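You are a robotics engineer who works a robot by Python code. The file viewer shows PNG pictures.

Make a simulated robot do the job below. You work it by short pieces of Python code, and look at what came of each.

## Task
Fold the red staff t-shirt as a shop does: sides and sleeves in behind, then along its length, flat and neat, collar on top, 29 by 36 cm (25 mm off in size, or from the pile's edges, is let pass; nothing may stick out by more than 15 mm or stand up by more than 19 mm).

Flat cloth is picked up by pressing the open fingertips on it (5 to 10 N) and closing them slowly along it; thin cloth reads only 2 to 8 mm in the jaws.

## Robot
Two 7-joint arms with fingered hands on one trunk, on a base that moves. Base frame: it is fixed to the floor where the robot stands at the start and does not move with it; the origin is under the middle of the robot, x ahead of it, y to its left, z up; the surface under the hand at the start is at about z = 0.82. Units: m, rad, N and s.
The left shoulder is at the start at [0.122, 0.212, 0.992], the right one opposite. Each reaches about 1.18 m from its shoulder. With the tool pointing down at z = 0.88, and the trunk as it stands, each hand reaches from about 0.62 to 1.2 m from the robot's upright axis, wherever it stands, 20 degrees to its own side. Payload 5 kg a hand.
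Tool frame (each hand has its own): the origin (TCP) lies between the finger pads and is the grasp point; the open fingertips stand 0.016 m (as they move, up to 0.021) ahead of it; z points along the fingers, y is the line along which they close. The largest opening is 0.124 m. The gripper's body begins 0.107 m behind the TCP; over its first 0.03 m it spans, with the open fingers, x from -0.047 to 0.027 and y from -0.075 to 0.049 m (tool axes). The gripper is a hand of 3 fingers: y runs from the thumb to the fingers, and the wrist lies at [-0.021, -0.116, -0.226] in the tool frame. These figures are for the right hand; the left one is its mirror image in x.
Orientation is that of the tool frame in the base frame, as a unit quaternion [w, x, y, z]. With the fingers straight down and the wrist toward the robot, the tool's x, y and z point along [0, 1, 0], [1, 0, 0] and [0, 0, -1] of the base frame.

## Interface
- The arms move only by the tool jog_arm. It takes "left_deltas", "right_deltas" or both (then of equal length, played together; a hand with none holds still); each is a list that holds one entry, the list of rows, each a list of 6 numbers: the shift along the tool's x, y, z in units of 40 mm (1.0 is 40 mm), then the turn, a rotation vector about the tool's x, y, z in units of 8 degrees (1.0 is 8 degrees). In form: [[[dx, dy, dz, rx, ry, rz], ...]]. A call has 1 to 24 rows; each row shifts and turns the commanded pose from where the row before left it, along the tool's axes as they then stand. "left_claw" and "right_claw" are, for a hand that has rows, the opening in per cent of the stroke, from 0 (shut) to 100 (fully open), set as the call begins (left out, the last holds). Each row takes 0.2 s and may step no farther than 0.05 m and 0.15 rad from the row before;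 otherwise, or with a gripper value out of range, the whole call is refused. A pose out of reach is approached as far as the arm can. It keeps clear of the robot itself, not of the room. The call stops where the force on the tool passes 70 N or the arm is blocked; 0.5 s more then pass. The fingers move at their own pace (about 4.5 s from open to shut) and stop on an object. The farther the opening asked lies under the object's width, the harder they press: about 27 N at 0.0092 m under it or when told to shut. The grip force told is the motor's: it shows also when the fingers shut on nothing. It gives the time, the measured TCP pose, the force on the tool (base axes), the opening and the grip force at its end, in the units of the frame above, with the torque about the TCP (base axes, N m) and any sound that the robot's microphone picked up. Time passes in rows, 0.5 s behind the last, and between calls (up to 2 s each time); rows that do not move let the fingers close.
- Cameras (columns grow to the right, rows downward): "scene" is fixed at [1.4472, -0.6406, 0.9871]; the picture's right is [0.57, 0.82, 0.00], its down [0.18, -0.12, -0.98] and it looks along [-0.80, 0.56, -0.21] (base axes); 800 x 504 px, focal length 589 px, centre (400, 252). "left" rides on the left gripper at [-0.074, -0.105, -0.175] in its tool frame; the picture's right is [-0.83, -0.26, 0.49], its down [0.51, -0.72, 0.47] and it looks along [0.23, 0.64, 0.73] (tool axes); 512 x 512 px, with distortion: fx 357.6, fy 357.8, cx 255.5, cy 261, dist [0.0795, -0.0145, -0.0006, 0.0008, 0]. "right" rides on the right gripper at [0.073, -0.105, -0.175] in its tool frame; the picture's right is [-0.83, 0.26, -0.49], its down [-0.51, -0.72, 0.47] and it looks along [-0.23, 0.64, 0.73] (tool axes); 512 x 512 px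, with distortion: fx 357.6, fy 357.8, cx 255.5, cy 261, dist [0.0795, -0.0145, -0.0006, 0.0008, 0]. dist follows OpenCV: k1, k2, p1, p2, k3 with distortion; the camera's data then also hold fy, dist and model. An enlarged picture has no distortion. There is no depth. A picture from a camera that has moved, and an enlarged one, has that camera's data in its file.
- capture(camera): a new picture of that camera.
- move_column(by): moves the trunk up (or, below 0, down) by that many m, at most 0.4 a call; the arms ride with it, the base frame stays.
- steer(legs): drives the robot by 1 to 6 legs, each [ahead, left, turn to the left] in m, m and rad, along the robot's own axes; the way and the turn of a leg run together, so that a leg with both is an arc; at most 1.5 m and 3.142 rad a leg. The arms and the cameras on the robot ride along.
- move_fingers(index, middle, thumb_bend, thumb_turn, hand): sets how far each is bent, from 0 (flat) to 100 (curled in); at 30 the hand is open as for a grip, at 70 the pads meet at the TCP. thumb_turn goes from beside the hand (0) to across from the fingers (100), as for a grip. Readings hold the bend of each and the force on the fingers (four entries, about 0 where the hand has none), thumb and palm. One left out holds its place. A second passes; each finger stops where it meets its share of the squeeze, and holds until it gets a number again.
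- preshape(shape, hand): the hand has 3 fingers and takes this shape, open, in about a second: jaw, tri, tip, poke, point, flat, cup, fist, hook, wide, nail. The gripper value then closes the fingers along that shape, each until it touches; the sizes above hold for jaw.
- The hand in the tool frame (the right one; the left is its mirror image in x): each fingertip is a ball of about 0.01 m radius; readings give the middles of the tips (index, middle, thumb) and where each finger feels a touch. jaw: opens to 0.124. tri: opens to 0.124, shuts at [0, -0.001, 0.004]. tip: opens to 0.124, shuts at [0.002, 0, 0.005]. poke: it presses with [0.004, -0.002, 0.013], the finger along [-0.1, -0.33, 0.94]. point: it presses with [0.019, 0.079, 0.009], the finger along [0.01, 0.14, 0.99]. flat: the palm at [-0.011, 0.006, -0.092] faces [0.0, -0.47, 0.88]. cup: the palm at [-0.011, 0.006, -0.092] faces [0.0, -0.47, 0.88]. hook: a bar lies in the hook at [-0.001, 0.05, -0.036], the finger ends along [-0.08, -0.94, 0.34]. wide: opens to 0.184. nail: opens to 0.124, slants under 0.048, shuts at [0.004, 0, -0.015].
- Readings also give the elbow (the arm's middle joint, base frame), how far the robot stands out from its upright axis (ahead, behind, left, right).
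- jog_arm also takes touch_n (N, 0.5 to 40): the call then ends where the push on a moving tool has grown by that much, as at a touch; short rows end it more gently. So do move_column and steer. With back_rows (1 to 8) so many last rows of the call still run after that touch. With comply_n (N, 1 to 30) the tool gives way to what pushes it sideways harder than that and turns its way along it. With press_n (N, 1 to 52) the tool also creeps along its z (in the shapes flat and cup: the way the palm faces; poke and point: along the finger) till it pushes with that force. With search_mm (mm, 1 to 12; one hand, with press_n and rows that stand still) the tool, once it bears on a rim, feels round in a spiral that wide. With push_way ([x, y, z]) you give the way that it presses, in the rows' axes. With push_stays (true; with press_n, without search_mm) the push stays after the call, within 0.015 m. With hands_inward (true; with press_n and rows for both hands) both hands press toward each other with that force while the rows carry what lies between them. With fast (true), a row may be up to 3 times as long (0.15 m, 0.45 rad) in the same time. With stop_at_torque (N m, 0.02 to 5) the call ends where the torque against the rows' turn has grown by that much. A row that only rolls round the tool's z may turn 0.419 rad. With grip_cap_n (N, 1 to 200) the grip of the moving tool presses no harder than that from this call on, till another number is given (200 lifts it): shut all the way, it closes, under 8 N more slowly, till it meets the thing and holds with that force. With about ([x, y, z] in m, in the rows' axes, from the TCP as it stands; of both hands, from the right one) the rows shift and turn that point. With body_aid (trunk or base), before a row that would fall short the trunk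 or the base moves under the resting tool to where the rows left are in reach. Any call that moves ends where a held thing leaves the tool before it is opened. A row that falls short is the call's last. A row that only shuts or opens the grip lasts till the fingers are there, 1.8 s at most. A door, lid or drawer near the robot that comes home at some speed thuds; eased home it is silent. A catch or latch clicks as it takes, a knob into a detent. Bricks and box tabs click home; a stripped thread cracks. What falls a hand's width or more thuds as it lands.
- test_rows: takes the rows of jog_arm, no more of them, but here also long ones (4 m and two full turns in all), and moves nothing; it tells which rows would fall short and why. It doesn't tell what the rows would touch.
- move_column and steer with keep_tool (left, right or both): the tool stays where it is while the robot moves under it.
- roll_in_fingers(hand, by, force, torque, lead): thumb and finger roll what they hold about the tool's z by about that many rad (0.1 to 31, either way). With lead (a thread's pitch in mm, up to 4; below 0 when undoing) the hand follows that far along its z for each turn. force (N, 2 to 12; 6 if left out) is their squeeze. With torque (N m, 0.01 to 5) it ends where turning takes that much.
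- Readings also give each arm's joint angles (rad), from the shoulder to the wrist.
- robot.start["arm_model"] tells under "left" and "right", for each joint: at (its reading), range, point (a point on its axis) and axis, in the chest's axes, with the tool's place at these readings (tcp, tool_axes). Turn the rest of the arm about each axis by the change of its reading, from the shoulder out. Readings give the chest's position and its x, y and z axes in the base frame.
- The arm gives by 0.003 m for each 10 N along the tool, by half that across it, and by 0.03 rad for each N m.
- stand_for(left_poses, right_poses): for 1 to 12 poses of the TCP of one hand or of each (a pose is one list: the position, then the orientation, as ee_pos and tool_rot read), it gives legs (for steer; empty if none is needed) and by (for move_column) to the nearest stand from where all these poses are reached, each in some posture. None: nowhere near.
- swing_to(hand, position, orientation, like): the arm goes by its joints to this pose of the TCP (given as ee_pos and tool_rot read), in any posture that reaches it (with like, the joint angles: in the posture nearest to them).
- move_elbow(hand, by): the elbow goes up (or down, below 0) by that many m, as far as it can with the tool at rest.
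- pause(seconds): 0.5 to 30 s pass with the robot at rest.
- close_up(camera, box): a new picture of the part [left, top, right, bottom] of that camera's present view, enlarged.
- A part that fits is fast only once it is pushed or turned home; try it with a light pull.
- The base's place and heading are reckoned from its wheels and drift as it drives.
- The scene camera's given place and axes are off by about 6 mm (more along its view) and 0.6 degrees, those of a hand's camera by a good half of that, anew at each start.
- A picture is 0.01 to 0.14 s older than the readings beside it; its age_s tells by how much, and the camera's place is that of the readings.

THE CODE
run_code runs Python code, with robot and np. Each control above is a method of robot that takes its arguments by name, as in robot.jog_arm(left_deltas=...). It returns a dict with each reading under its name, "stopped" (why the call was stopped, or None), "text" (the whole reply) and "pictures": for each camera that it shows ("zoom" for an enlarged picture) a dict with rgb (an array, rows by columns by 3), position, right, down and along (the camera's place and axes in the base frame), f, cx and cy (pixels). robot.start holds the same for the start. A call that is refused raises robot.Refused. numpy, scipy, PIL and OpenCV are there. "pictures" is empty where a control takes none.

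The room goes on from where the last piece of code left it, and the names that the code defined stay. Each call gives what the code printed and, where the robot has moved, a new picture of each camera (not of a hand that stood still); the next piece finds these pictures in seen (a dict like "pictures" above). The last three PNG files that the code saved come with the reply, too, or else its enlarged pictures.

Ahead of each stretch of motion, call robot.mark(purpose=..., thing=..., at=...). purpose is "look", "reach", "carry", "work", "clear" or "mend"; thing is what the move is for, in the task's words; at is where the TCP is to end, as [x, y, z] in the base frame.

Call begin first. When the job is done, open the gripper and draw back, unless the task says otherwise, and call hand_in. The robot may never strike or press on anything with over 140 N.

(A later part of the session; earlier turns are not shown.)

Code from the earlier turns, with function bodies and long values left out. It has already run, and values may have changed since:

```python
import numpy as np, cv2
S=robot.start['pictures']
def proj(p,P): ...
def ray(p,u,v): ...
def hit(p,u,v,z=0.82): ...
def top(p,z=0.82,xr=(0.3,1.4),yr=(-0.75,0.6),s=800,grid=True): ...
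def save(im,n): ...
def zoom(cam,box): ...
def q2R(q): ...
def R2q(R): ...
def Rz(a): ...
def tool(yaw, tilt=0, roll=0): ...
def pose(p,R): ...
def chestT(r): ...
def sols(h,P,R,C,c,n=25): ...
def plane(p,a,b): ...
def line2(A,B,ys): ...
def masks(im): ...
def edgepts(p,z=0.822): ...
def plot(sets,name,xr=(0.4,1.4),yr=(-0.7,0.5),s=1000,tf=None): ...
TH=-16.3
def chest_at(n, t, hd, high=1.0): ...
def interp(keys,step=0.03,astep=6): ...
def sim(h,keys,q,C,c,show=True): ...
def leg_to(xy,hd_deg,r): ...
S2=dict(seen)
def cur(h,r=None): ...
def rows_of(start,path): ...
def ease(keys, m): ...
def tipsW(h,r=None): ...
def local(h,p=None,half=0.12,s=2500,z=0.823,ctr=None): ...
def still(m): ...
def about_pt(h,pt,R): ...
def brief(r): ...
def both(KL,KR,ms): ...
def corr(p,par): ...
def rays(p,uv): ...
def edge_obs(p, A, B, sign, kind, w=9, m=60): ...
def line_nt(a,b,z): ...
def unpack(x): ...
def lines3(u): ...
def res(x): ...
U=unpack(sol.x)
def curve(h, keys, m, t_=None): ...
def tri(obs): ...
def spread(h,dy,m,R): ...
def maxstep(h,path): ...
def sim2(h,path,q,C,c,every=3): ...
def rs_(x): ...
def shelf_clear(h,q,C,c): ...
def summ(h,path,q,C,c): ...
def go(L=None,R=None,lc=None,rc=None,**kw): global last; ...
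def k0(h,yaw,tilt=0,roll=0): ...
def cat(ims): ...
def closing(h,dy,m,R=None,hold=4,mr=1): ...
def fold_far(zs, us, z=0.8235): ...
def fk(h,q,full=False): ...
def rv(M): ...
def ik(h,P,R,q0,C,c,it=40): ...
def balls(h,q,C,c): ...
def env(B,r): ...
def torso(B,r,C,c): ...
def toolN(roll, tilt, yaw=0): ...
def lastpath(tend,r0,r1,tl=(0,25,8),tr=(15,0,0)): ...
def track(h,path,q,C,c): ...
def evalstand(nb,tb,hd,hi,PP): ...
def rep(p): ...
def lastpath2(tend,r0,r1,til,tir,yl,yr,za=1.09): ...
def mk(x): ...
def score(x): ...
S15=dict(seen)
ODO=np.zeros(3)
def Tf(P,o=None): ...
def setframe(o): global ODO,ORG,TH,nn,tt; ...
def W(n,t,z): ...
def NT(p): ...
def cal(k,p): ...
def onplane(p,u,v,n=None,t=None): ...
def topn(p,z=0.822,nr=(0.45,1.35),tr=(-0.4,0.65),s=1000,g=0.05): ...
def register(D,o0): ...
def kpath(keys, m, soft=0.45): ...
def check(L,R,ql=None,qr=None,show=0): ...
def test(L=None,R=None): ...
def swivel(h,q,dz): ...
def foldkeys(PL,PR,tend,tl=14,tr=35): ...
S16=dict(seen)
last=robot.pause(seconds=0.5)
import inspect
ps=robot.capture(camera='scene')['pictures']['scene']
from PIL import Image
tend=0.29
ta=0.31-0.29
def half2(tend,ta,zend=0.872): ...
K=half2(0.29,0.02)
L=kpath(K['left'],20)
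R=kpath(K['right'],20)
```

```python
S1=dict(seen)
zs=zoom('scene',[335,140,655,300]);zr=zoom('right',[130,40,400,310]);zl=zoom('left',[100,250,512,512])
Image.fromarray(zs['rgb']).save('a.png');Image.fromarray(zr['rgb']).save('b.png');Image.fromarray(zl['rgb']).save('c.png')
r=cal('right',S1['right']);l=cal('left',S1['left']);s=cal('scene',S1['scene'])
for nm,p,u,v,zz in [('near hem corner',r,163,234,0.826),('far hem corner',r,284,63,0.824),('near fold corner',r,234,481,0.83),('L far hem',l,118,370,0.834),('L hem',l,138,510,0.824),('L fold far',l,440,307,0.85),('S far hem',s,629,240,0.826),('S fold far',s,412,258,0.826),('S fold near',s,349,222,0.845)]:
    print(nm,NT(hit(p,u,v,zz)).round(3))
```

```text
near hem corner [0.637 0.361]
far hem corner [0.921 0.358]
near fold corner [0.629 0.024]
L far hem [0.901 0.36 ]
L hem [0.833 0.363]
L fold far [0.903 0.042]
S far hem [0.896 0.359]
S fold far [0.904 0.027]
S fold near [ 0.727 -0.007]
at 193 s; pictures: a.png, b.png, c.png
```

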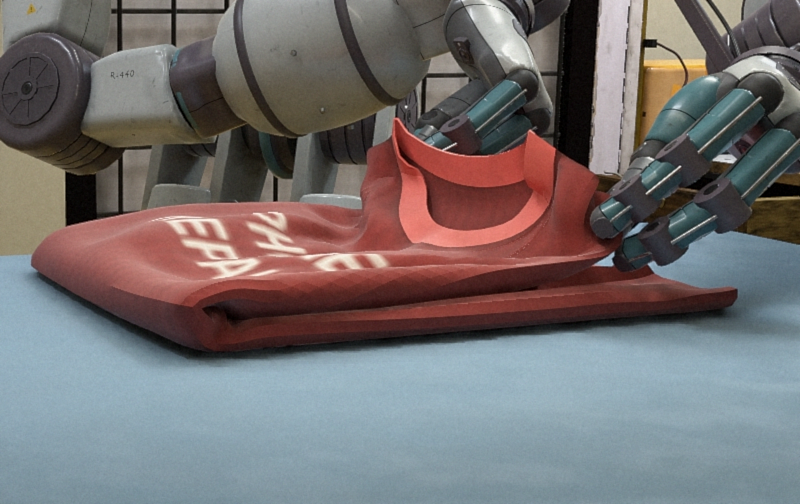

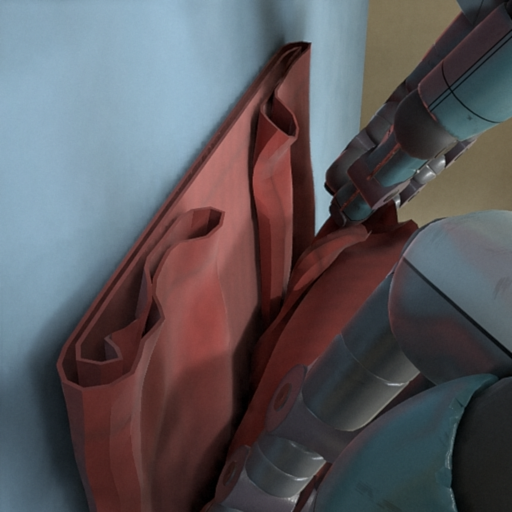

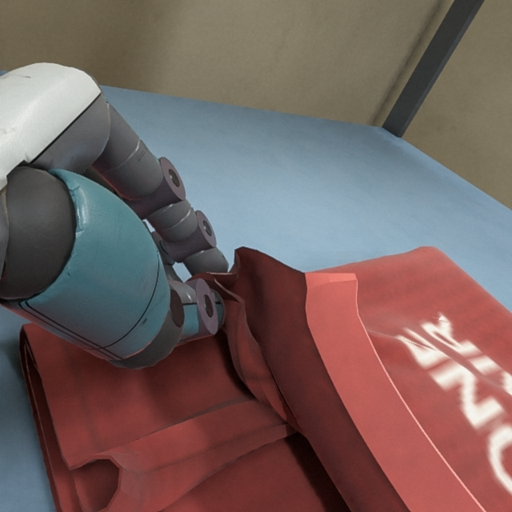

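```python
Zs=cal('scene',zs);Zr=cal('right',zr);Zl=cal('left',zl)
def T3(obs):
    X=tri(obs)
    if isinstance(X,tuple): X,e=X[0],X[1:]
    else: e=None
    return np.r_[NT(X),X[2]].round(4),e
print('far collar tip',T3([(Zs,528,131),(Zl,356,275)]))
print('far collar/shoulder',T3([(Zs,556,149),(Zl,305,273)]))
print('far shoulder',T3([(Zs,598,176),(Zl,241,247),(Zr,394,203)]))
print('far hem corner',T3([(Zs,737,289),(Zl,24,324),(Zr,308,43)]))
print('far hem curl',T3([(Zs,640,262),(Zl,100,457),(Zr,297,130)]))
for nm,(u,v),n in [('near collar tip',(394,118),0.68),('near shoulder',(370,150),0.64),('collar front base',(465,246),0.76),('collar front upper',(465,228),0.76),('back neck top',(470,155),0.76),('fold top far',(215,283),0.88),('fold far',(192,312),0.9),('fold far bottom',(200,350),0.9),('fold near',(31,260),0.63),('fold near top',(70,228),0.63),('top near',(220,203),0.64),('far side top',(400,275),0.895),('far side low',(400,300),0.90),('bottom layer top',(400,315),0.90)]:
    print(nm,onplane(Zs,u,v,n=n))
for h in ('left','right'): print(h,[np.r_[NT(x),x[2]].round(3) for x in tipsW(h)])
```

```text
far collar tip (array([0.7235, 0.4986, 0.9185]), ([array([3.9, 3.4]), array([ 7.9, -1.8])],))
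far collar/shoulder (array([0.7318, 0.5129, 0.9093]), ([array([4.2, 2.6]), array([ 7.2, -0.6])],))
far shoulder (array([0.7556, 0.5336, 0.8953]), ([array([10.6,  4.5]), array([-6.1,  7. ]), array([ 8.7, 15.1])],))
far hem corner (array([0.7621, 0.6128, 0.8358]), ([array([ 6.3, -2.8]), array([-1.2,  2.9]), array([-2.3,  7.3])],))
far hem curl (array([0.7006, 0.5798, 0.8421]), ([array([ 6.3, -4.2]), array([ 8.4, -0.8]), array([-7.3,  0.9])],))
near collar tip [0.68   0.2526 0.918 ]
near shoulder [0.64   0.2559 0.8931]
collar front base [0.76   0.2634 0.8428]
collar front upper [0.76   0.2629 0.8543]
back neck top [0.76   0.2641 0.9002]
fold top far [0.88   0.048  0.8526]
fold far [0.9    0.0282 0.8427]
fold far bottom [0.9    0.0325 0.8231]
fold near [0.63   0.0141 0.8268]
fold near top [0.63   0.0411 0.8468]
top near [0.64   0.144  0.8605]
far side top [0.895  0.1452 0.8537]
far side low [0.9    0.143  0.8415]
bottom layer top [0.9    0.1433 0.8335]
left [array([0.893, 0.28 , 0.877]), array([0.896, 0.295, 0.858]), array([0.877, 0.29 , 0.867])]
right [array([0.646, 0.291, 0.86 ]), array([0.645, 0.278, 0.881]), array([0.627, 0.287, 0.867])]
at 193 s; pictures: none, as the robot has not moved
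```

```python
print('far collar tip',tri([(Zs,528,131),(Zl,356,275)]))
print('far collar/shoulder',tri([(Zs,556,149),(Zl,305,273)]))
print('far shoulder',tri([(Zs,598,176),(Zl,241,247),(Zr,394,203)]))
print('far hem corner',tri([(Zs,737,289),(Zl,24,324),(Zr,308,43)]))
print('far hem curl',tri([(Zs,640,262),(Zl,100,457),(Zr,297,130)]))
print('fold far top',tri([(Zs,200,296),(Zl,430,247)]))
zr2=zoom('right',[170,300,340,500]);zs3=zoom('scene',[460,150,620,250])
Image.fromarray(zr2['rgb']).save('a.png');Image.fromarray(zs3['rgb']).save('b.png')
```

```text
far collar tip (array([0.8315, 0.2614, 0.9185]), [array([3.9, 3.4]), array([ 7.9, -1.8])])
far collar/shoulder (array([0.8435, 0.2729, 0.9093]), [array([4.2, 2.6]), array([ 7.2, -0.6])])
far shoulder (array([0.872 , 0.2862, 0.8953]), [array([10.6,  4.5]), array([-6.1,  7. ]), array([ 8.7, 15.1])])
far hem corner (array([0.9002, 0.3605, 0.8358]), [array([ 6.3, -2.8]), array([-1.2,  2.9]), array([-2.3,  7.3])])
far hem curl (array([0.832 , 0.3458, 0.8421]), [array([ 6.3, -4.2]), array([ 8.4, -0.8]), array([-7.3,  0.9])])
fold far top (array([0.9043, 0.0316, 0.85  ]), [array([1.7, 2.4]), array([ 1.8, -0.8])])
at 193 s; pictures: a.png, b.png
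```

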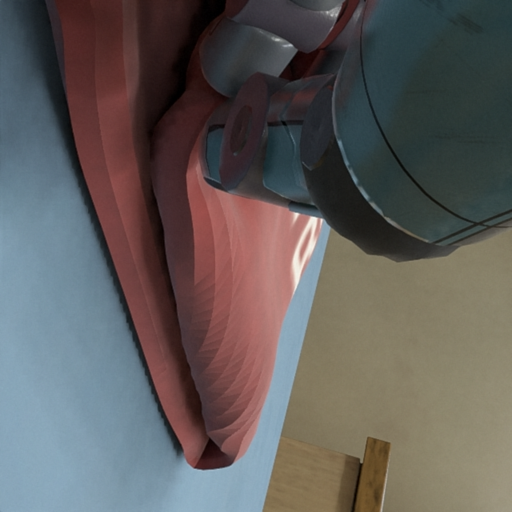

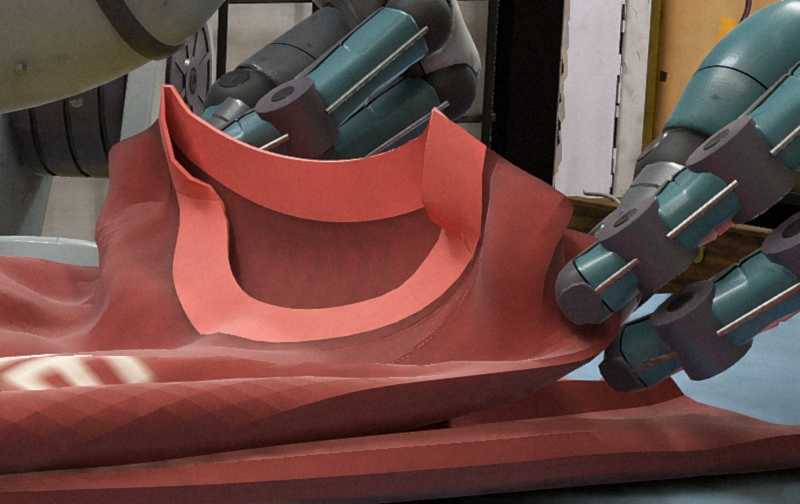

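```python
def ispic(x): return isinstance(x,dict) and 'rgb' in x
for k,v in list(globals().items()):
    if k.startswith('_'): continue
    if ispic(v): print(k,v['rgb'].shape,np.round(v['position'],2),round(v['f']))
    elif isinstance(v,dict) and v and all(ispic(x) for x in v.values()): print(k,{a:np.round(b['position'],2).tolist() for a,b in v.items()})
print(ORG,TH,ODO)
```

```text
seen {'scene': [1.45, -0.64, 0.99], 'right': [0.63, 0.29, 0.91], 'left': [0.85, 0.16, 1.01]}
S {'scene': [1.45, -0.64, 0.99], 'right': [0.51, -0.27, 1.11], 'left': [0.7, 0.05, 1.14]}
z3 (504, 800, 3) [ 1.45 -0.64  0.99] 2049
za (512, 512, 3) [0.7  0.05 1.14] 948
zb (512, 512, 3) [ 0.51 -0.27  1.11] 953
zc (504, 800, 3) [ 1.45 -0.64  0.99] 873
s (504, 800, 3) [ 1.44 -0.66  0.99] 589
p (504, 800, 3) [ 1.44 -0.66  0.99] 589
r (512, 512, 3) [0.63 0.29 0.91] 358
S1 {'scene': [1.45, -0.64, 0.99], 'right': [0.63, 0.29, 0.91], 'left': [0.85, 0.16, 1.01]}
S2 {'scene': [1.45, -0.64, 0.99], 'right': [0.4, -0.17, 1.41], 'left': [0.68, 0.08, 1.44]}
S3 {'scene': [1.45, -0.64, 0.99], 'right': [0.46, -0.16, 1.06], 'left': [0.64, 0.17, 1.05]}
zl (512, 512, 3) [0.85 0.16 1.01] 457
zr (512, 512, 3) [0.63 0.29 0.91] 686
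zs (504, 800, 3) [ 1.45 -0.64  0.99] 1473
zs2 (504, 800, 3) [ 1.45 -0.64  0.99] 1683
S4 {'scene': [1.45, -0.64, 0.99], 'right': [0.33, -0.07, 1.03], 'left': [0.56, 0.23, 1.03]}
A (512, 512, 3) [ 0.58 -0.21  1.12] 806
B (512, 512, 3) [ 0.63 -0.32  1.07] 772
S5 {'scene': [1.45, -0.64, 0.99], 'right': [0.77, -0.19, 1.06], 'left': [0.74, 0.18, 1.06]}
S6 {'scene': [1.45, -0.64, 0.99], 'right': [0.73, -0.17, 1.0], 'left': [0.69, 0.2, 1.0]}
S7 {'scene': [1.45, -0.64, 0.99], 'right': [0.65, -0.14, 1.09], 'left': [0.7, 0.2, 1.09]}
S8 {'scene': [1.45, -0.64, 0.99], 'left': [0.7, 0.2, 1.09], 'right': [0.61, -0.16, 1.01]}
S9 {'scene': [1.45, -0.64, 0.99], 'right': [0.61, -0.22, 1.14], 'left': [0.7, 0.2, 1.09]}
zr2 (512, 512, 3) [0.63 0.29 0.91] 948
S10 {'scene': [1.45, -0.64, 0.99], 'right': [0.63, -0.33, 1.07], 'left': [0.7, 0.2, 1.09]}
Cc (504, 800, 3) [ 1.44 -0.65  0.99] 3366
p3 (512, 512, 3) [ 0.46 -0.16  1.06] 358
p2 (512, 512, 3) [ 0.4  -0.17  1.41] 358
pl (512, 512, 3) [ 0.67 -0.29  1.19] 358
z (504, 800, 3) [ 1.44 -0.66  0.99] 1683
pl5 (512, 512, 3) [0.74 0.19 1.06] 358
pr (512, 512, 3) [ 0.41 -0.18  1.09] 358
zr3 (512, 512, 3) [ 0.63 -0.33  1.07] 772
B3 (512, 512, 3) [ 0.63 -0.33  1.07] 772
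zr4 (512, 512, 3) [ 0.54 -0.23  1.04] 770
S11 {'scene': [1.45, -0.64, 0.99], 'left': [0.7, 0.19, 1.09], 'right': [0.61, -0.22, 1.14]}
S12 {'scene': [1.45, -0.64, 0.99], 'right': [0.98, -0.42, 1.04], 'left': [0.92, 0.13, 1.05]}
S13 {'scene': [1.45, -0.64, 0.99], 'right': [0.54, -0.18, 0.95], 'left': [0.77, 0.18, 0.94]}
S14 {'scene': [1.45, -0.64, 0.99], 'right': [0.57, -0.21, 1.12], 'left': [0.8, 0.17, 1.05]}
S15 {'scene': [1.45, -0.64, 0.99], 'right': [0.57, -0.24, 1.14], 'left': [0.58, -0.01, 1.11]}
S16 {'scene': [1.45, -0.64, 0.99], 'right': [0.43, -0.3, 1.05], 'left': [0.63, -0.49, 1.0]}
ps (504, 800, 3) [ 1.45 -0.64  0.99] 589
l (512, 512, 3) [0.84 0.17 1.  ] 358
Zs (504, 800, 3) [ 1.44 -0.66  0.99] 1473
Zr (512, 512, 3) [0.63 0.29 0.91] 686
Zl (512, 512, 3) [0.84 0.17 1.  ] 457
zs3 (504, 800, 3) [ 1.45 -0.64  0.99] 2945
[-0.00165483 -0.01762068  0.        ] -16.05536102948191 [-0.00117268 -0.0144262   0.00426976]
at 193 s; pictures: none, as the robot has not moved
```

```python
ims=[np.hstack([D['left']['rgb'],D['right']['rgb']]) for D in (S2,S)]
Image.fromarray(np.vstack(ims)).save('a.png')
ims=[np.hstack([D['left']['rgb'],D['right']['rgb']]) for D in (S15,S16)]
Image.fromarray(np.vstack(ims)).save('b.png')
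Image.fromarray(np.vstack([S2['scene']['rgb'][170:330],S15['scene']['rgb'][170:330],S16['scene']['rgb'][170:330]])).save('c.png')
print(U)
```

```text
{'left': array([ 4.04114974e-03,  7.07747936e-05, -2.41355290e-03, -1.46134585e-03,
        5.25351951e-03, -2.76951900e-03]), 'right': array([ 0.00075481,  0.0020916 ,  0.00731836,  0.00042985, -0.00213729,
        0.00152352]), 'scene': array([ 0.00202903,  0.00597184,  0.00052333, -0.00928692,  0.00019946,
       -0.00208762]), 'tab': array([ 0.56082225,  1.25375054, -0.33722783,  0.58727126, -0.01329991,
        0.81957359]), 'sh': array([ 0.00514371,  0.00012419,  0.00217505,  0.00475532,  0.00455779,
       -0.00505175, -0.00229555, -0.00268371]), 'odo': array([ 0.00108722, -0.0025389 , -0.00105643]), 'per': array([[-1.01659065e-05, -4.53364804e-04, -1.81785756e-05],
       [ 1.13085829e-04,  2.03445102e-04,  2.69950525e-04],
       [-4.91385724e-04,  3.90913581e-05, -8.05635328e-04],
       [ 5.71793806e-04, -1.26149016e-04,  7.02971198e-04],
       [ 1.28804879e-03,  9.44291999e-04, -1.04739373e-03],
       [ 1.16957883e-03,  6.61968361e-05,  1.19610120e-03],
       [-1.27575178e-03,  3.12273257e-04,  1.47414286e-03],
       [-7.38004749e-04,  1.80726668e-04, -1.06736527e-03],
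       [ 1.61647121e-04, -5.63027862e-04,  8.58014086e-04],
       [-5.37271956e-04, -3.11051125e-04, -1.46664438e-03]])}
at 193 s; pictures: a.png, b.png, c.png
```

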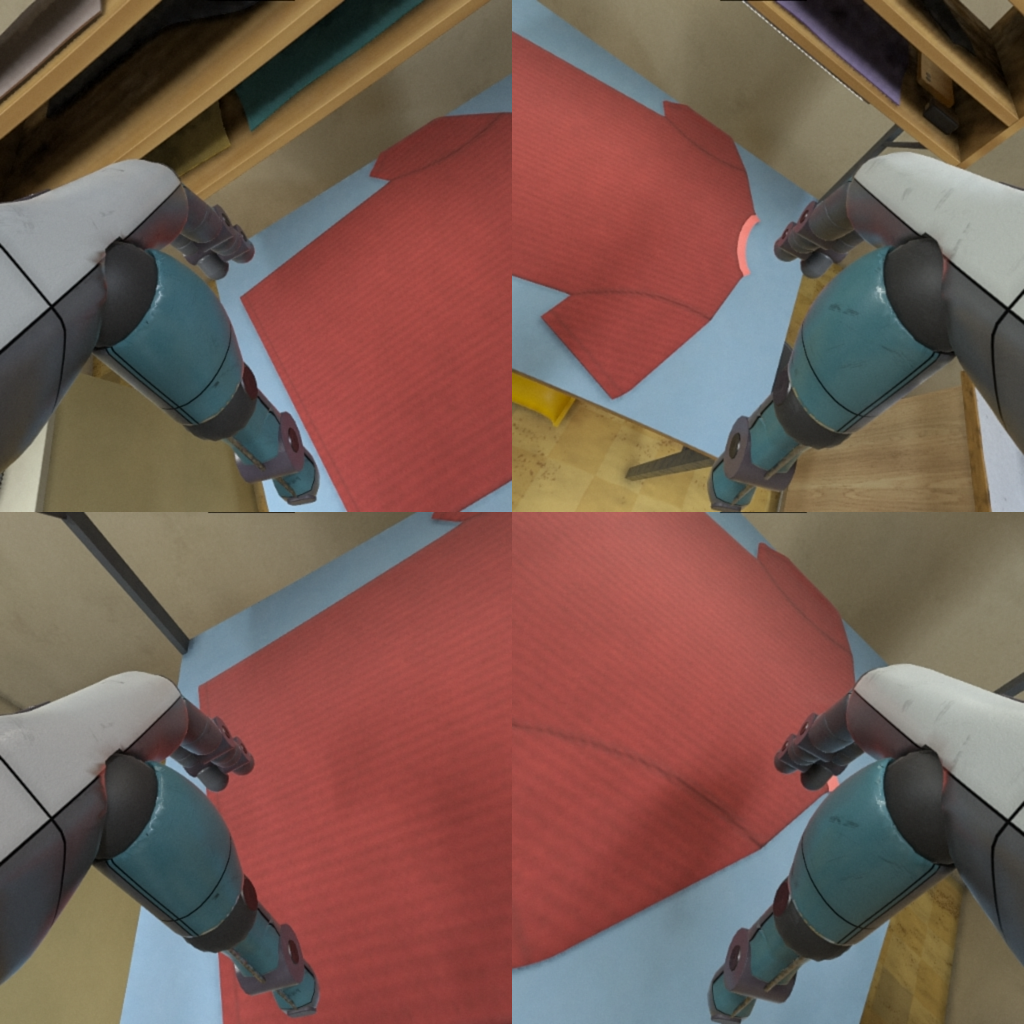

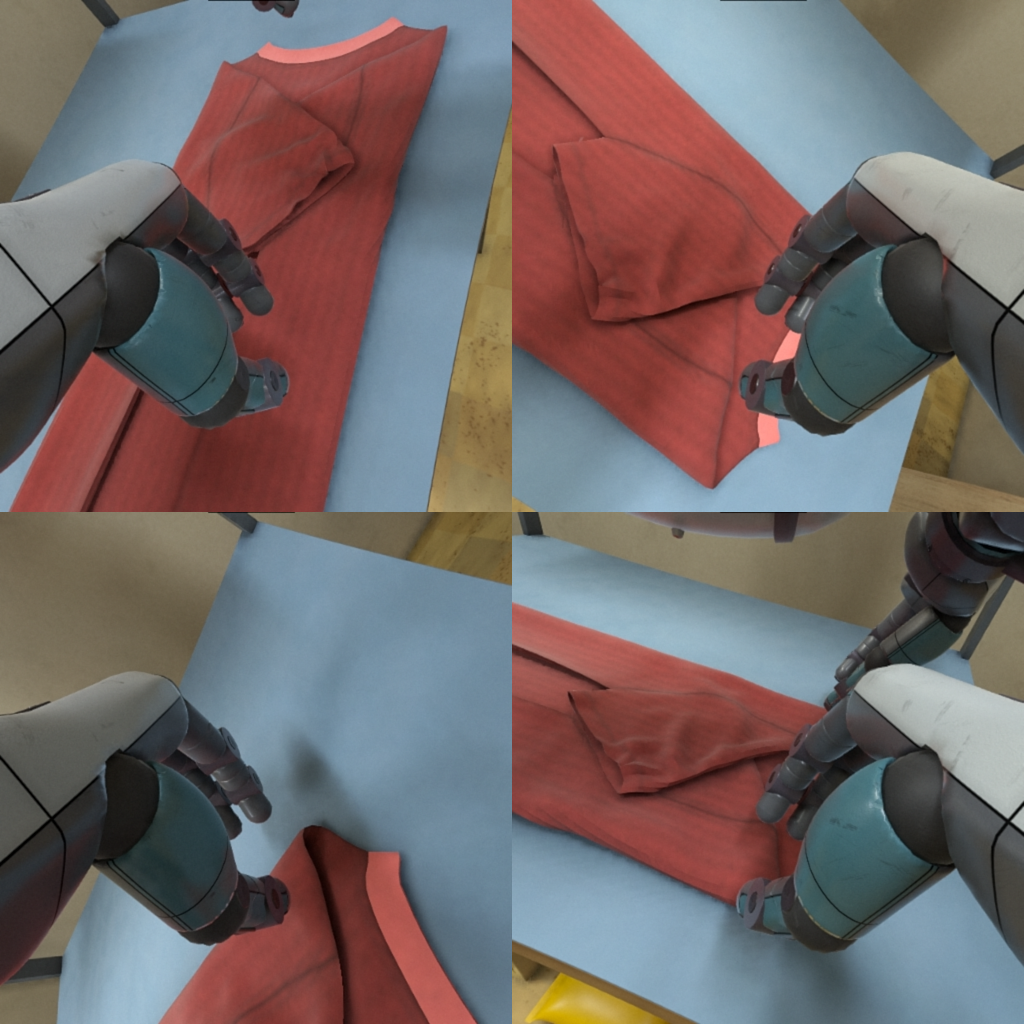

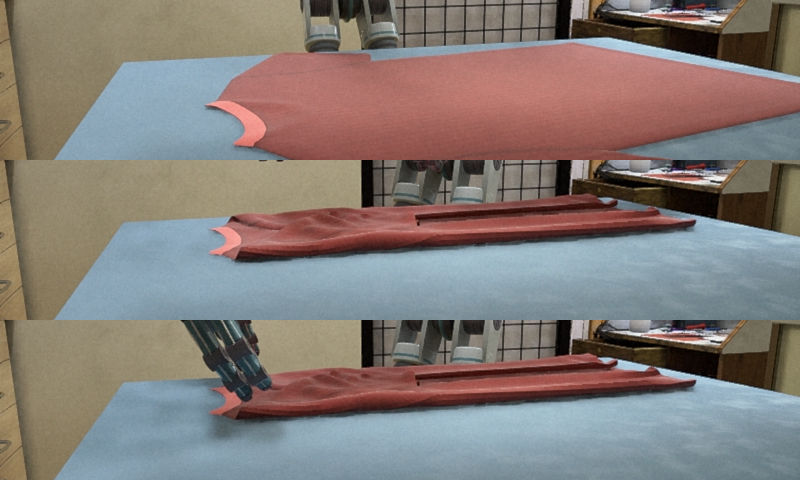

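```python
l2=cal('left',S2['left']);r2=cal('right',S2['right']);s2=cal('scene',S2['scene'])
H1=hit(l2,241,298,0.824);H2=hit(l2,349,510,0.824);d=(H2-H1)/np.linalg.norm(H2-H1);nrm=np.cross(d,[0,0,1])
for nm,X in [('tip far',hit(r2,247,218,0.824)),('tip near',hit(r2,238,274,0.824)),('neck side far',hit(r2,241,215,0.824)),('neck side near',hit(r2,232,275,0.824)),('back neck',hit(r2,235,248,0.824)),('shoulder near',hit(r2,199,319,0.824)),('scene tip near',hit(s2,205,275,0.826)),('scene tip far',hit(s2,234,315,0.826))]:
    print(nm,round((X-H1)@nrm,4),round((X-H1)@d,4))
s15=cal('scene',S15['scene'])
print(onplane(s15,695,234,n=0.9),onplane(s15,212,262,n=0.835),onplane(s15,237,270,n=0.895),onplane(s15,209,239,n=0.69))
```

```text
tip far -0.6993 0.1627
tip near -0.7034 0.3242
neck side far -0.6829 0.1624
neck side near -0.6906 0.3326
back neck -0.6849 0.2623
shoulder near -0.6442 0.4528
scene tip near -0.7193 0.3019
scene tip far -0.7211 0.1478
[0.9    0.4747 0.8285] [ 0.835  -0.2063  0.8233] [ 0.895  -0.1809  0.8254] [ 0.69   -0.2059  0.825 ]
at 193 s; pictures: none, as the robot has not moved
```

```python
PL,RL=cur('left');PR,RR=cur('right')
for ro in (-65,-72,-80):
  for tr_,yw in ((3,3),(3,-10),(12,3)):
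    L=kpath([(0,PL,RL),(1,W(0.888,0.308,0.878),toolN(ro,0,-15))],6);R=kpath([(0,PR,RR),(1,W(0.636,0.308,0.878),toolN(ro,tr_,yw))],6)
    print(ro,tr_,yw);check(L,R);test(L,R)
print(robot.start['arm_model']['right'] if len(str(robot.start['arm_model']['right']))<1500 else [j['range'] for j in robot.start['arm_model']['right']['joints']])
```

```text
-65 3 3
left {'mg': 0.624, 'sh': 0.218, 'tb': 0.036, 'to': 0.356, 'el': 1.828} [-0.33  0.84  0.24  1.83  0.23  0.07  1.72]
right {'mg': 0.198, 'sh': 0.342, 'tb': 0.051, 'to': 0.12, 'el': 1.665} [ 0.64 -0.2  -1.58  1.67 -0.86 -1.73  0.02]
arms 0.072 (np.int64(0), np.int64(0), np.int64(3))
every row is in reach
-65 3 -10
left {'mg': 0.624, 'sh': 0.218, 'tb': 0.036, 'to': 0.356, 'el': 1.828} [-0.33  0.84  0.24  1.83  0.23  0.07  1.72]
right {'mg': 0.194, 'sh': 0.342, 'tb': 0.023, 'to': 0.111, 'el': 1.612} [ 0.62 -0.21 -1.61  1.61 -1.02 -1.74  0.22]
arms 0.072 (np.int64(0), np.int64(0), np.int64(3))
every row is in reach
-65 12 3
left {'mg': 0.624, 'sh': 0.218, 'tb': 0.036, 'to': 0.356, 'el': 1.828} [-0.33  0.84  0.24  1.83  0.23  0.07  1.72]
right {'mg': 0.247, 'sh': 0.344, 'tb': 0.063, 'to': 0.119, 'el': 1.747} [ 0.66 -0.12 -1.62  1.75 -0.84 -1.61  0.04]
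arms 0.073 (np.int64(0), np.int64(0), np.int64(3))
every row is in reach
-72 3 3
left {'mg': 0.63, 'sh': 0.221, 'tb': 0.009, 'to': 0.354, 'el': 1.771} [-0.29  0.78  0.23  1.77  0.24  0.19  1.73]
right {'mg': 0.186, 'sh': 0.343, 'tb': 0.034, 'to': 0.123, 'el': 1.608} [ 0.66 -0.22 -1.63  1.61 -0.92 -1.76  0.  ]
arms 0.072 (np.int64(0), np.int64(0), np.int64(3))
every row is in reach
-72 3 -10
left {'mg': 0.63, 'sh': 0.221, 'tb': 0.009, 'to': 0.354, 'el': 1.771} [-0.29  0.78  0.23  1.77  0.24  0.19  1.73]
right {'mg': 0.184, 'sh': 0.343, 'tb': 0.005, 'to': 0.116, 'el': 1.554} [ 0.64 -0.22 -1.66  1.55 -1.08 -1.76  0.2 ]
arms 0.072 (np.int64(0), np.int64(0), np.int64(3))
every row is in reach
-72 12 3
left {'mg': 0.63, 'sh': 0.221, 'tb': 0.009, 'to': 0.354, 'el': 1.771} [-0.29  0.78  0.23  1.77  0.24  0.19  1.73]
right {'mg': 0.245, 'sh': 0.344, 'tb': 0.051, 'to': 0.122, 'el': 1.704} [ 0.68 -0.14 -1.67  1.7  -0.91 -1.64  0.01]
arms 0.073 (np.int64(0), np.int64(0), np.int64(3))
every row is in reach
-80 3 3
left {'mg': 0.637, 'sh': 0.222, 'tb': -0.024, 'to': 0.352, 'el': 1.702} [-0.25  0.72  0.21  1.7   0.26  0.34  1.74]
right {'mg': 0.172, 'sh': 0.344, 'tb': 0.02, 'to': 0.124, 'el': 1.541} [ 0.68 -0.23 -1.69  1.54 -0.99 -1.78 -0.03]
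arms 0.064 (np.int64(5), np.int64(8), np.int64(0))
every row is in reach
-80 3 -10
left {'mg': 0.637, 'sh': 0.222, 'tb': -0.024, 'to': 0.352, 'el': 1.702} [-0.25  0.72  0.21  1.7   0.26  0.34  1.74]
right {'mg': 0.172, 'sh': 0.344, 'tb': -0.001, 'to': 0.121, 'el': 1.484} [ 0.66 -0.23 -1.71  1.48 -1.14 -1.78  0.17]
arms 0.063 (np.int64(5), np.int64(8), np.int64(0))
every row is in reach
-80 12 3
left {'mg': 0.637, 'sh': 0.222, 'tb': -0.024, 'to': 0.352, 'el': 1.702} [-0.25  0.72  0.21  1.7   0.26  0.34  1.74]
right {'mg': 0.244, 'sh': 0.346, 'tb': 0.041, 'to': 0.124, 'el': 1.644} [ 0.71 -0.15 -1.73  1.64 -0.97 -1.67 -0.02]
arms 0.073 (np.int64(0), np.int64(0), np.int64(3))
every row is in reach
{'at': [0.78278, 2.1759, 0.08954, 2.3075, 1.62071, -0.83217, 0.92136], 'range': [[-1.15192, 2.96706], [-0.40143, 2.56563], [-2.56563, 2.56563], [0.03491, 2.51327], [-2.86234, 2.86234], [-2.00713, 2.00713], [-3.00197, 3.00197]], 'point': [[0.02, -0.128, 0.0], [0.02, -0.2117, 0.0], [-0.0376, -0.3298, 0.0579], [-0.1484, -0.6033, 0.2201], [-0.0367, -0.5406, 0.2897], [0.1897, -0.3634, 0.3761], [0.2434, -0.3633, 0.3641]], 'axis': [[0.0, -1.0, 0.0], [-0.709, 0.0, -0.7052], [-0.4012, -0.8224, 0.4034], [-0.641, 0.5666, 0.5177], [0.7542, 0.5902, 0.2879], [0.1743, -0.6025, 0.7788], [0.9759, 0.0002, -0.2182]], 'slides': [False, False, False, False, False, False, False], 'tcp': [0.424, -0.3421, 0.2794], 'tool_axes': [[-0.0008, 1.0, -0.0026], [0.7616, 0.0023, 0.6481], [0.6481, -0.0015, -0.7616]]}
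at 193 s; pictures: scene
```

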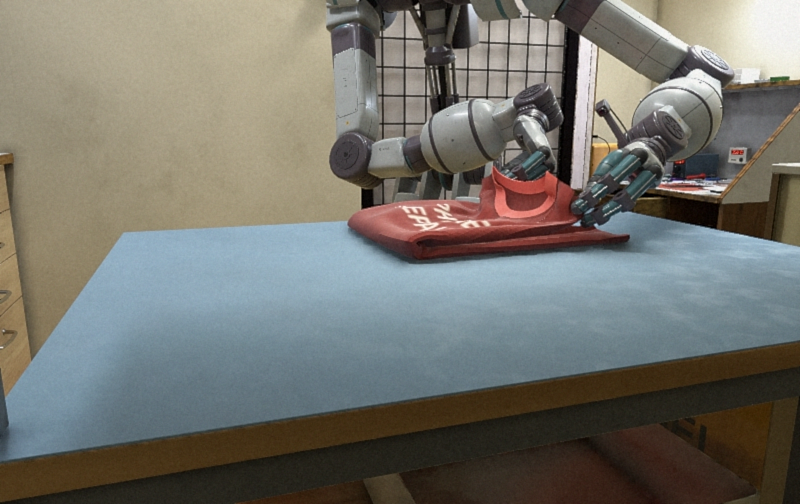

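```python
L=kpath([(0,PL,RL),(1,W(0.888,0.308,0.876),toolN(-67,0,-8))],6);R=kpath([(0,PR,RR),(1,W(0.636,0.308,0.876),toolN(-69,7,3))],6)
check(L,R)
if test(L,R):
    robot.mark(purpose='work',thing='red staff t-shirt: lay the shoulders on the hem',at=[float(x) for x in (L[-1][0]+R[-1][0])/2])
    go(L,R);brief(last)
    zs=zoom('scene',[335,140,655,300]);Image.fromarray(zs['rgb']).save('a.png')
```

```text
left {'mg': 0.623, 'sh': 0.218, 'tb': 0.039, 'to': 0.355, 'el': 1.845} [-0.33  0.83  0.24  1.84  0.29  0.01  1.77]
right {'mg': 0.227, 'sh': 0.343, 'tb': 0.046, 'to': 0.122, 'el': 1.672} [ 0.66 -0.17 -1.63  1.67 -0.89 -1.7   0.02]
arms 0.072 (np.int64(0), np.int64(0), np.int64(3))
every row is in reach
t 194.0 stopped None base [0.2371, 0.3165, -1.137]
left nt [0.8875 0.3088] z 0.8762 F [-1.4, 0.0, -0.3] T(tool) [-0.2  -0.01 -0.04] w 0.0 g 8.1 ff [0.0, 0.0, 0.1, 0.0, 0.0, 0.0] None
    q [-0.335, 0.84, 0.239, 1.843, 0.297, 0.014, 1.768] elbow [0.5  0.85] 1.062 tips [[-0.0085, 0.0087, 0.005], [0.0159, 0.0061, 0.0036], [0.001, -0.0096, 0.0029]]
right nt [0.6354 0.3073] z 0.8759 F [-1.1, 3.2, -1.4] T(tool) [-0.1  -0.42  0.25] w 0.0 g 7.9 ff [0.0, 0.1, 0.0, 0.1, 0.1, 0.1] None
    q [0.609, -0.173, -1.587, 1.677, -0.925, -1.656, -0.012] elbow [0.19 0.18] 0.8999 tips [[0.0082, 0.0089, 0.0058], [-0.0151, 0.0077, 0.0043], [0.001, -0.01, 0.004]]
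at 195 s; pictures: scene, right, left, a.png
```

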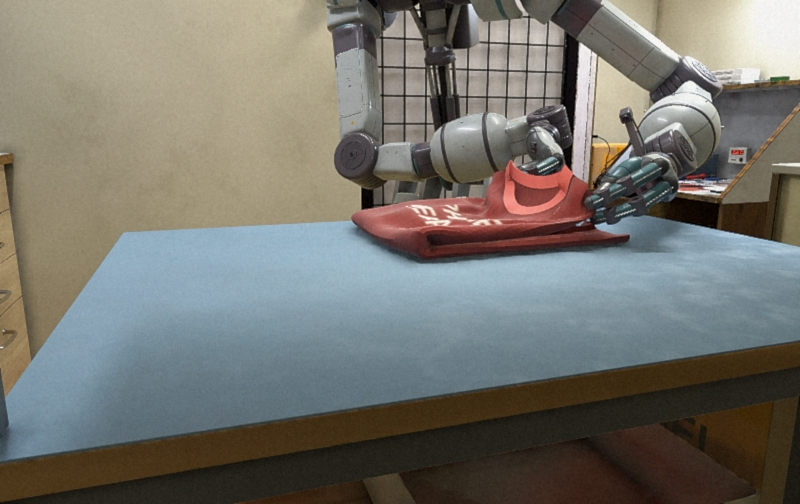

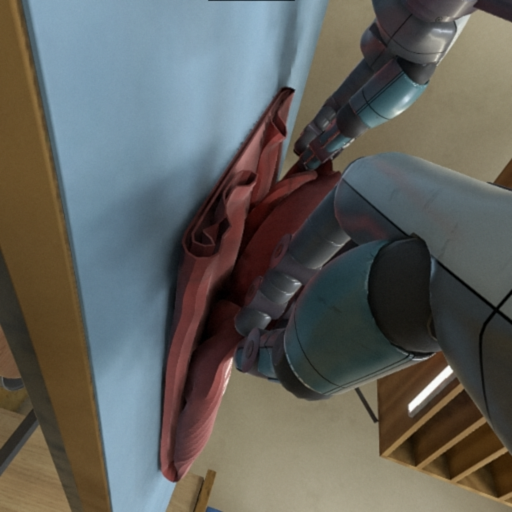

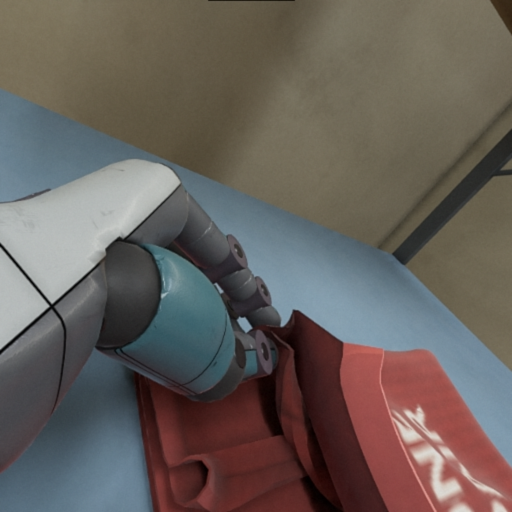

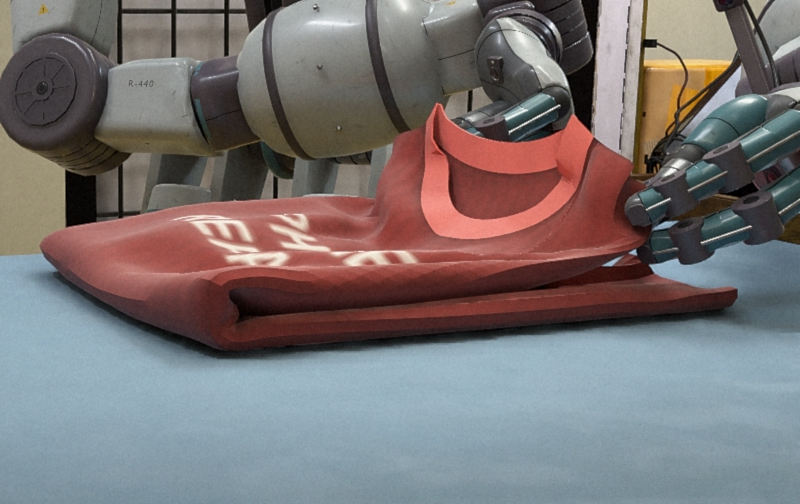

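```python
Sb=dict(seen)
zr=zoom('right',[110,230,380,500]);zl=zoom('left',[250,260,512,512]);zf=zoom('scene',[340,190,460,270])
Image.fromarray(zr['rgb']).save('a.png');Image.fromarray(zl['rgb']).save('b.png');Image.fromarray(zf['rgb']).save('c.png')
Zs=cal('scene',zs);r=cal('right',Sb['right']);l=cal('left',Sb['left'])
print('far tip',tri([(Zs,573,114),(l,383,348)]))
print('far HPS',tri([(Zs,594,138),(l,344,343)]))
print('far shoulder',tri([(Zs,632,162),(l,296,310),(r,333,158)]))
print('far hem',tri([(Zs,737,289),(r,293,89)]))
print('near fold',tri([(Zs,41,245),(r,173,481)]))
print('far fold top',tri([(Zs,228,288),(l,427,350)]))
for nm,(u,v),n in [('near tip',(438,103),0.68),('front base',(470,240),0.76),('far fold bottom',(220,350),0.9),('far fold mid',(212,325),0.895)]: print(nm,onplane(Zs,u,v,n=n))
```

```text
far tip (array([0.8322, 0.2897, 0.9276]), [array([2.7, 3.3]), array([ 5.6, -0.7])])
far HPS (array([0.8441, 0.2965, 0.9152]), [array([2.6, 2.3]), array([4.1, 0. ])])
far shoulder (array([0.8716, 0.3103, 0.9024]), [array([13.2,  4.3]), array([-7.1,  5.7]), array([ 3. , 10.3])])
far hem (array([0.8913, 0.3655, 0.8341]), [array([ 2.4, -3.1]), array([-2.1,  0.8])])
near fold (array([0.6308, 0.0209, 0.8364]), [array([0.1, 0.2]), array([0.1, 0.1])])
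far fold top (array([0.901 , 0.0455, 0.856 ]), [array([-2.2, -4.3]), array([-2.4,  0.6])])
near tip [0.68   0.2854 0.9273]
front base [0.76   0.2668 0.8465]
far fold bottom [0.9    0.0432 0.8223]
far fold mid [0.895  0.0407 0.8343]
at 195 s; pictures: a.png, b.png, c.png
```

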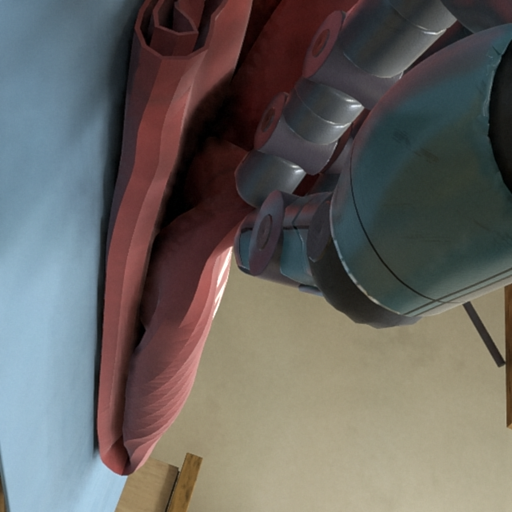

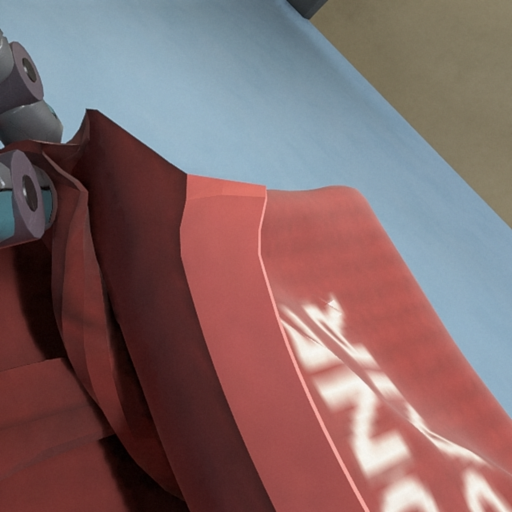

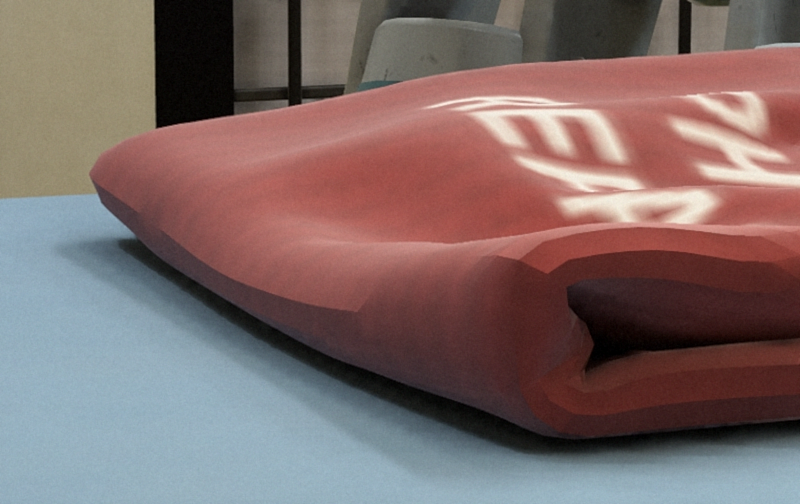

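```python
PL,RL=cur('left');PR,RR=cur('right')
L=kpath([(0,PL,RL),(0.25,W(0.889,0.313,0.875),RL),(0.55,W(0.905,0.352,0.885),toolN(-60,0,-8)),(0.8,W(0.925,0.395,0.915),toolN(-48,0,-10)),(1,W(0.93,0.41,0.96),toolN(-35,0,-12))],18,soft=0.3)
R=kpath([(0,PR,RR),(0.25,W(0.634,0.312,0.875),RR),(0.55,W(0.612,0.345,0.885),toolN(-60,7,3)),(0.8,W(0.588,0.368,0.915),toolN(-45,7,3)),(1,W(0.58,0.365,0.965),toolN(-28,7,3))],18,soft=0.3)
check(L,R,show=4);test(L,R)
print(maxstep('left',L),maxstep('right',R))
for (a,_),(b,_) in list(zip(L,R)): print(NT(a).round(3),a[2].round(3),NT(b).round(3),b[2].round(3))
```

```text
left {'mg': 0.002, 'sh': 0.066, 'tb': 0.039, 'to': 0.356, 'el': 1.837} [-1.15  1.21  0.96  2.01  0.59 -0.31  1.6 ]
    [-0.33  0.84  0.24  1.84  0.3   0.01  1.77] [0.5  0.85] 1.06
    [-0.34  0.84  0.24  1.84  0.3   0.02  1.77] [0.5  0.85] 1.06
    [-0.44  0.93  0.31  1.86  0.32 -0.03  1.79] [0.51 0.87] 1.11
    [-0.69  1.08  0.5   1.9   0.35 -0.11  1.8 ] [0.55 0.9 ] 1.19
    [-1.12  1.21  0.9   1.99  0.47 -0.26  1.74] [0.58 0.9 ] 1.29
right {'mg': 0.193, 'sh': 0.325, 'tb': 0.047, 'to': 0.048, 'el': 1.673} [ 0.42 -0.21 -1.35  2.1  -0.57 -1.73 -0.  ]
    [ 0.61 -0.17 -1.59  1.68 -0.93 -1.66 -0.01] [0.19 0.18] 0.9
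    [ 0.61 -0.18 -1.59  1.67 -0.93 -1.66 -0.01] [0.19 0.18] 0.9
    [ 0.56 -0.18 -1.58  1.74 -0.89 -1.68  0.01] [0.18 0.2 ] 0.89
    [ 0.49 -0.18 -1.52  1.89 -0.8  -1.7   0.02] [0.16 0.23] 0.89
    [ 0.43 -0.2  -1.38  2.07 -0.61 -1.72  0.01] [0.15 0.24] 0.88
arms 0.074 (np.int64(0), np.int64(0), np.int64(3))
every row is in reach
(np.float64(0.015343654244674074), np.float64(0.06258330135064297)) (np.float64(0.01311593923199131), np.float64(0.08089206049623954))
[0.888 0.309] 0.876 [0.635 0.308] 0.876
[0.888 0.309] 0.875 [0.635 0.308] 0.875
[0.888 0.31 ] 0.875 [0.635 0.309] 0.875
[0.888 0.311] 0.875 [0.635 0.31 ] 0.875
[0.889 0.313] 0.875 [0.634 0.312] 0.875
[0.89  0.317] 0.876 [0.632 0.316] 0.876
[0.893 0.324] 0.877 [0.628 0.322] 0.877
[0.897 0.334] 0.879 [0.622 0.331] 0.879
[0.902 0.344] 0.882 [0.616 0.339] 0.882
[0.906 0.354] 0.886 [0.611 0.346] 0.886
[0.911 0.366] 0.891 [0.604 0.354] 0.891
[0.917 0.378] 0.899 [0.597 0.362] 0.898
[0.922 0.388] 0.907 [0.592 0.367] 0.907
[0.925 0.396] 0.916 [0.588 0.368] 0.916
[0.927 0.401] 0.926 [0.585 0.367] 0.927
[0.929 0.405] 0.937 [0.583 0.366] 0.94
[0.93  0.408] 0.949 [0.581 0.366] 0.953
[0.93 0.41] 0.96 [0.58  0.365] 0.965
at 195 s; pictures: scene
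```

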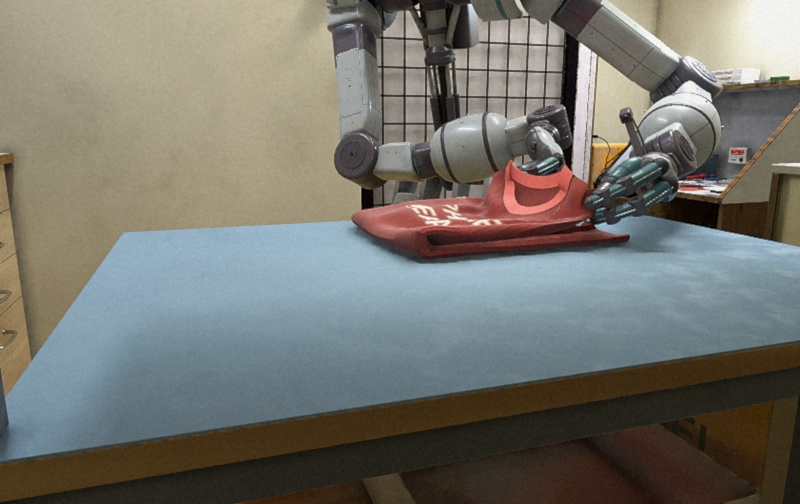

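```python
L=kpath([(0,PL,RL),(0.33,W(0.889,0.313,0.875),RL),(0.7,W(0.905,0.352,0.884),toolN(-61,0,-8)),(1,W(0.925,0.388,0.908),toolN(-51,0,-10))],15,soft=0.3)
R=kpath([(0,PR,RR),(0.33,W(0.634,0.312,0.875),RR),(0.7,W(0.612,0.345,0.884),toolN(-61,7,3)),(1,W(0.588,0.37,0.91),toolN(-48,7,3))],15,soft=0.3)
check(L,R)
if test(L,R):
    robot.mark(purpose='clear',thing='red staff t-shirt: let go of the shoulders',at=[float(x) for x in L[-1][0]])
    go(L,R,lc=22,rc=22);brief(last)
    zs=zoom('scene',[335,140,655,300]);Image.fromarray(zs['rgb']).save('a.png')
```

```text
left {'mg': 0.469, 'sh': 0.147, 'tb': 0.039, 'to': 0.356, 'el': 1.838} [-0.68  1.08  0.5   1.89  0.35 -0.09  1.8 ]
right {'mg': 0.217, 'sh': 0.354, 'tb': 0.047, 'to': 0.058, 'el': 1.673} [ 0.48 -0.18 -1.53  1.9  -0.8  -1.71  0.02]
arms 0.074 (np.int64(0), np.int64(0), np.int64(3))
every row is in reach
t 198.7 stopped None base [0.2371, 0.3164, -1.137]
left nt [0.9252 0.3877] z 0.9085 F [-0.5, -0.2, -0.3] T(tool) [-0.11 -0.02 -0.02] w 0.0262 g 0.0 ff [0.1, 0.1, 0.0, 0.0, 0.0, 0.0] None
    q [-0.675, 1.073, 0.496, 1.892, 0.358, -0.091, 1.785] elbow [0.54 0.89] 1.1901 tips [[-0.0096, 0.0243, 0.0044], [0.0163, 0.0231, 0.0049], [-0.0009, -0.0244, 0.0038]]
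right nt [0.5884 0.3696] z 0.9098 F [-0.7, 2.8, -1.0] T(tool) [-0.09 -0.41  0.24] w 0.0274 g 0.1 ff [0.0, 0.0, 0.1, 0.0, 0.0, 0.0] None
    q [0.478, -0.182, -1.529, 1.902, -0.803, -1.698, 0.012] elbow [0.15 0.23] 0.8862 tips [[0.0092, 0.0233, 0.0055], [-0.0149, 0.0233, 0.0045], [-0.0002, -0.0239, 0.0033]]
at 199 s; pictures: scene, right, left, a.png
```

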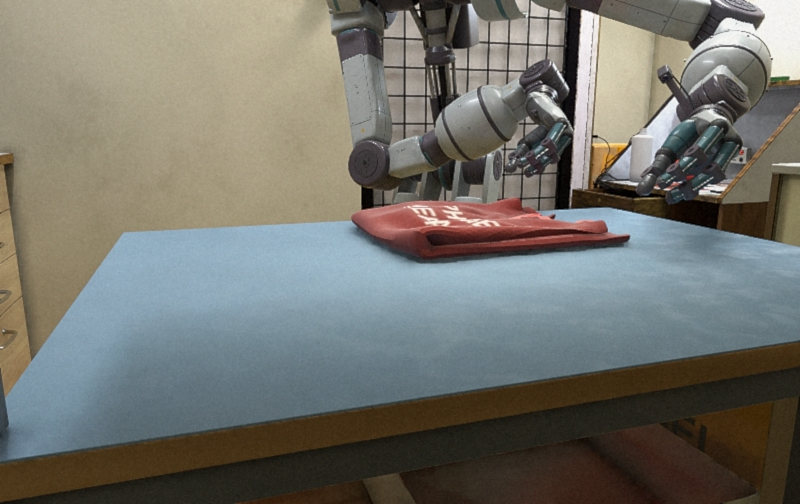

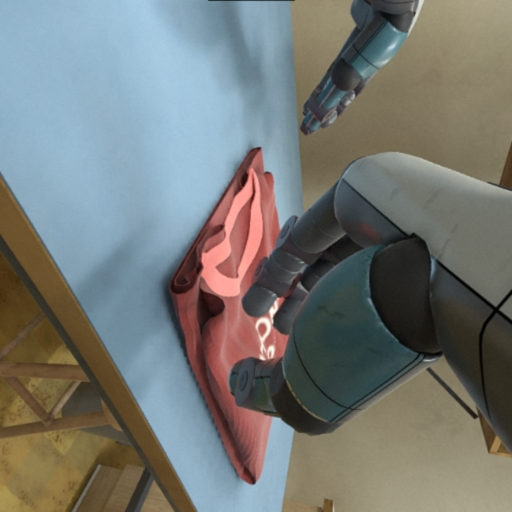

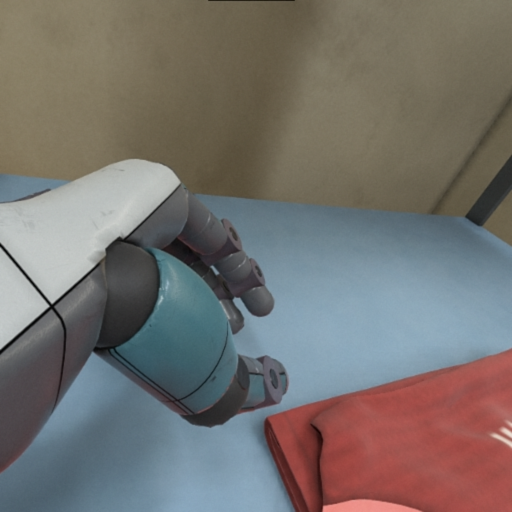

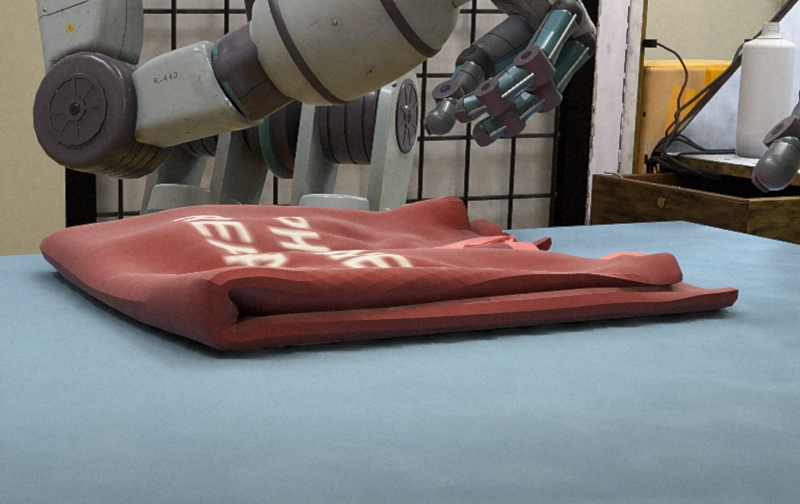

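```python
Sc=dict(seen)
zr=zoom('right',[140,135,330,325]);zr2=zoom('right',[130,280,340,490]);zh=zoom('scene',[490,180,650,280])
Image.fromarray(np.hstack([zr['rgb'],zr2['rgb']])).save('a.png');Image.fromarray(zh['rgb']).save('b.png')
r=cal('right',Sc['right']);l=cal('left',Sc['left'])
save(np.hstack([topn(r,z=0.84,nr=(0.55,0.98),tr=(-0.03,0.42),s=1400),topn(l,z=0.84,nr=(0.55,0.98),tr=(-0.03,0.42),s=1400)]),'c.png')
```

```text
at 199 s; pictures: a.png, b.png, c.png
```

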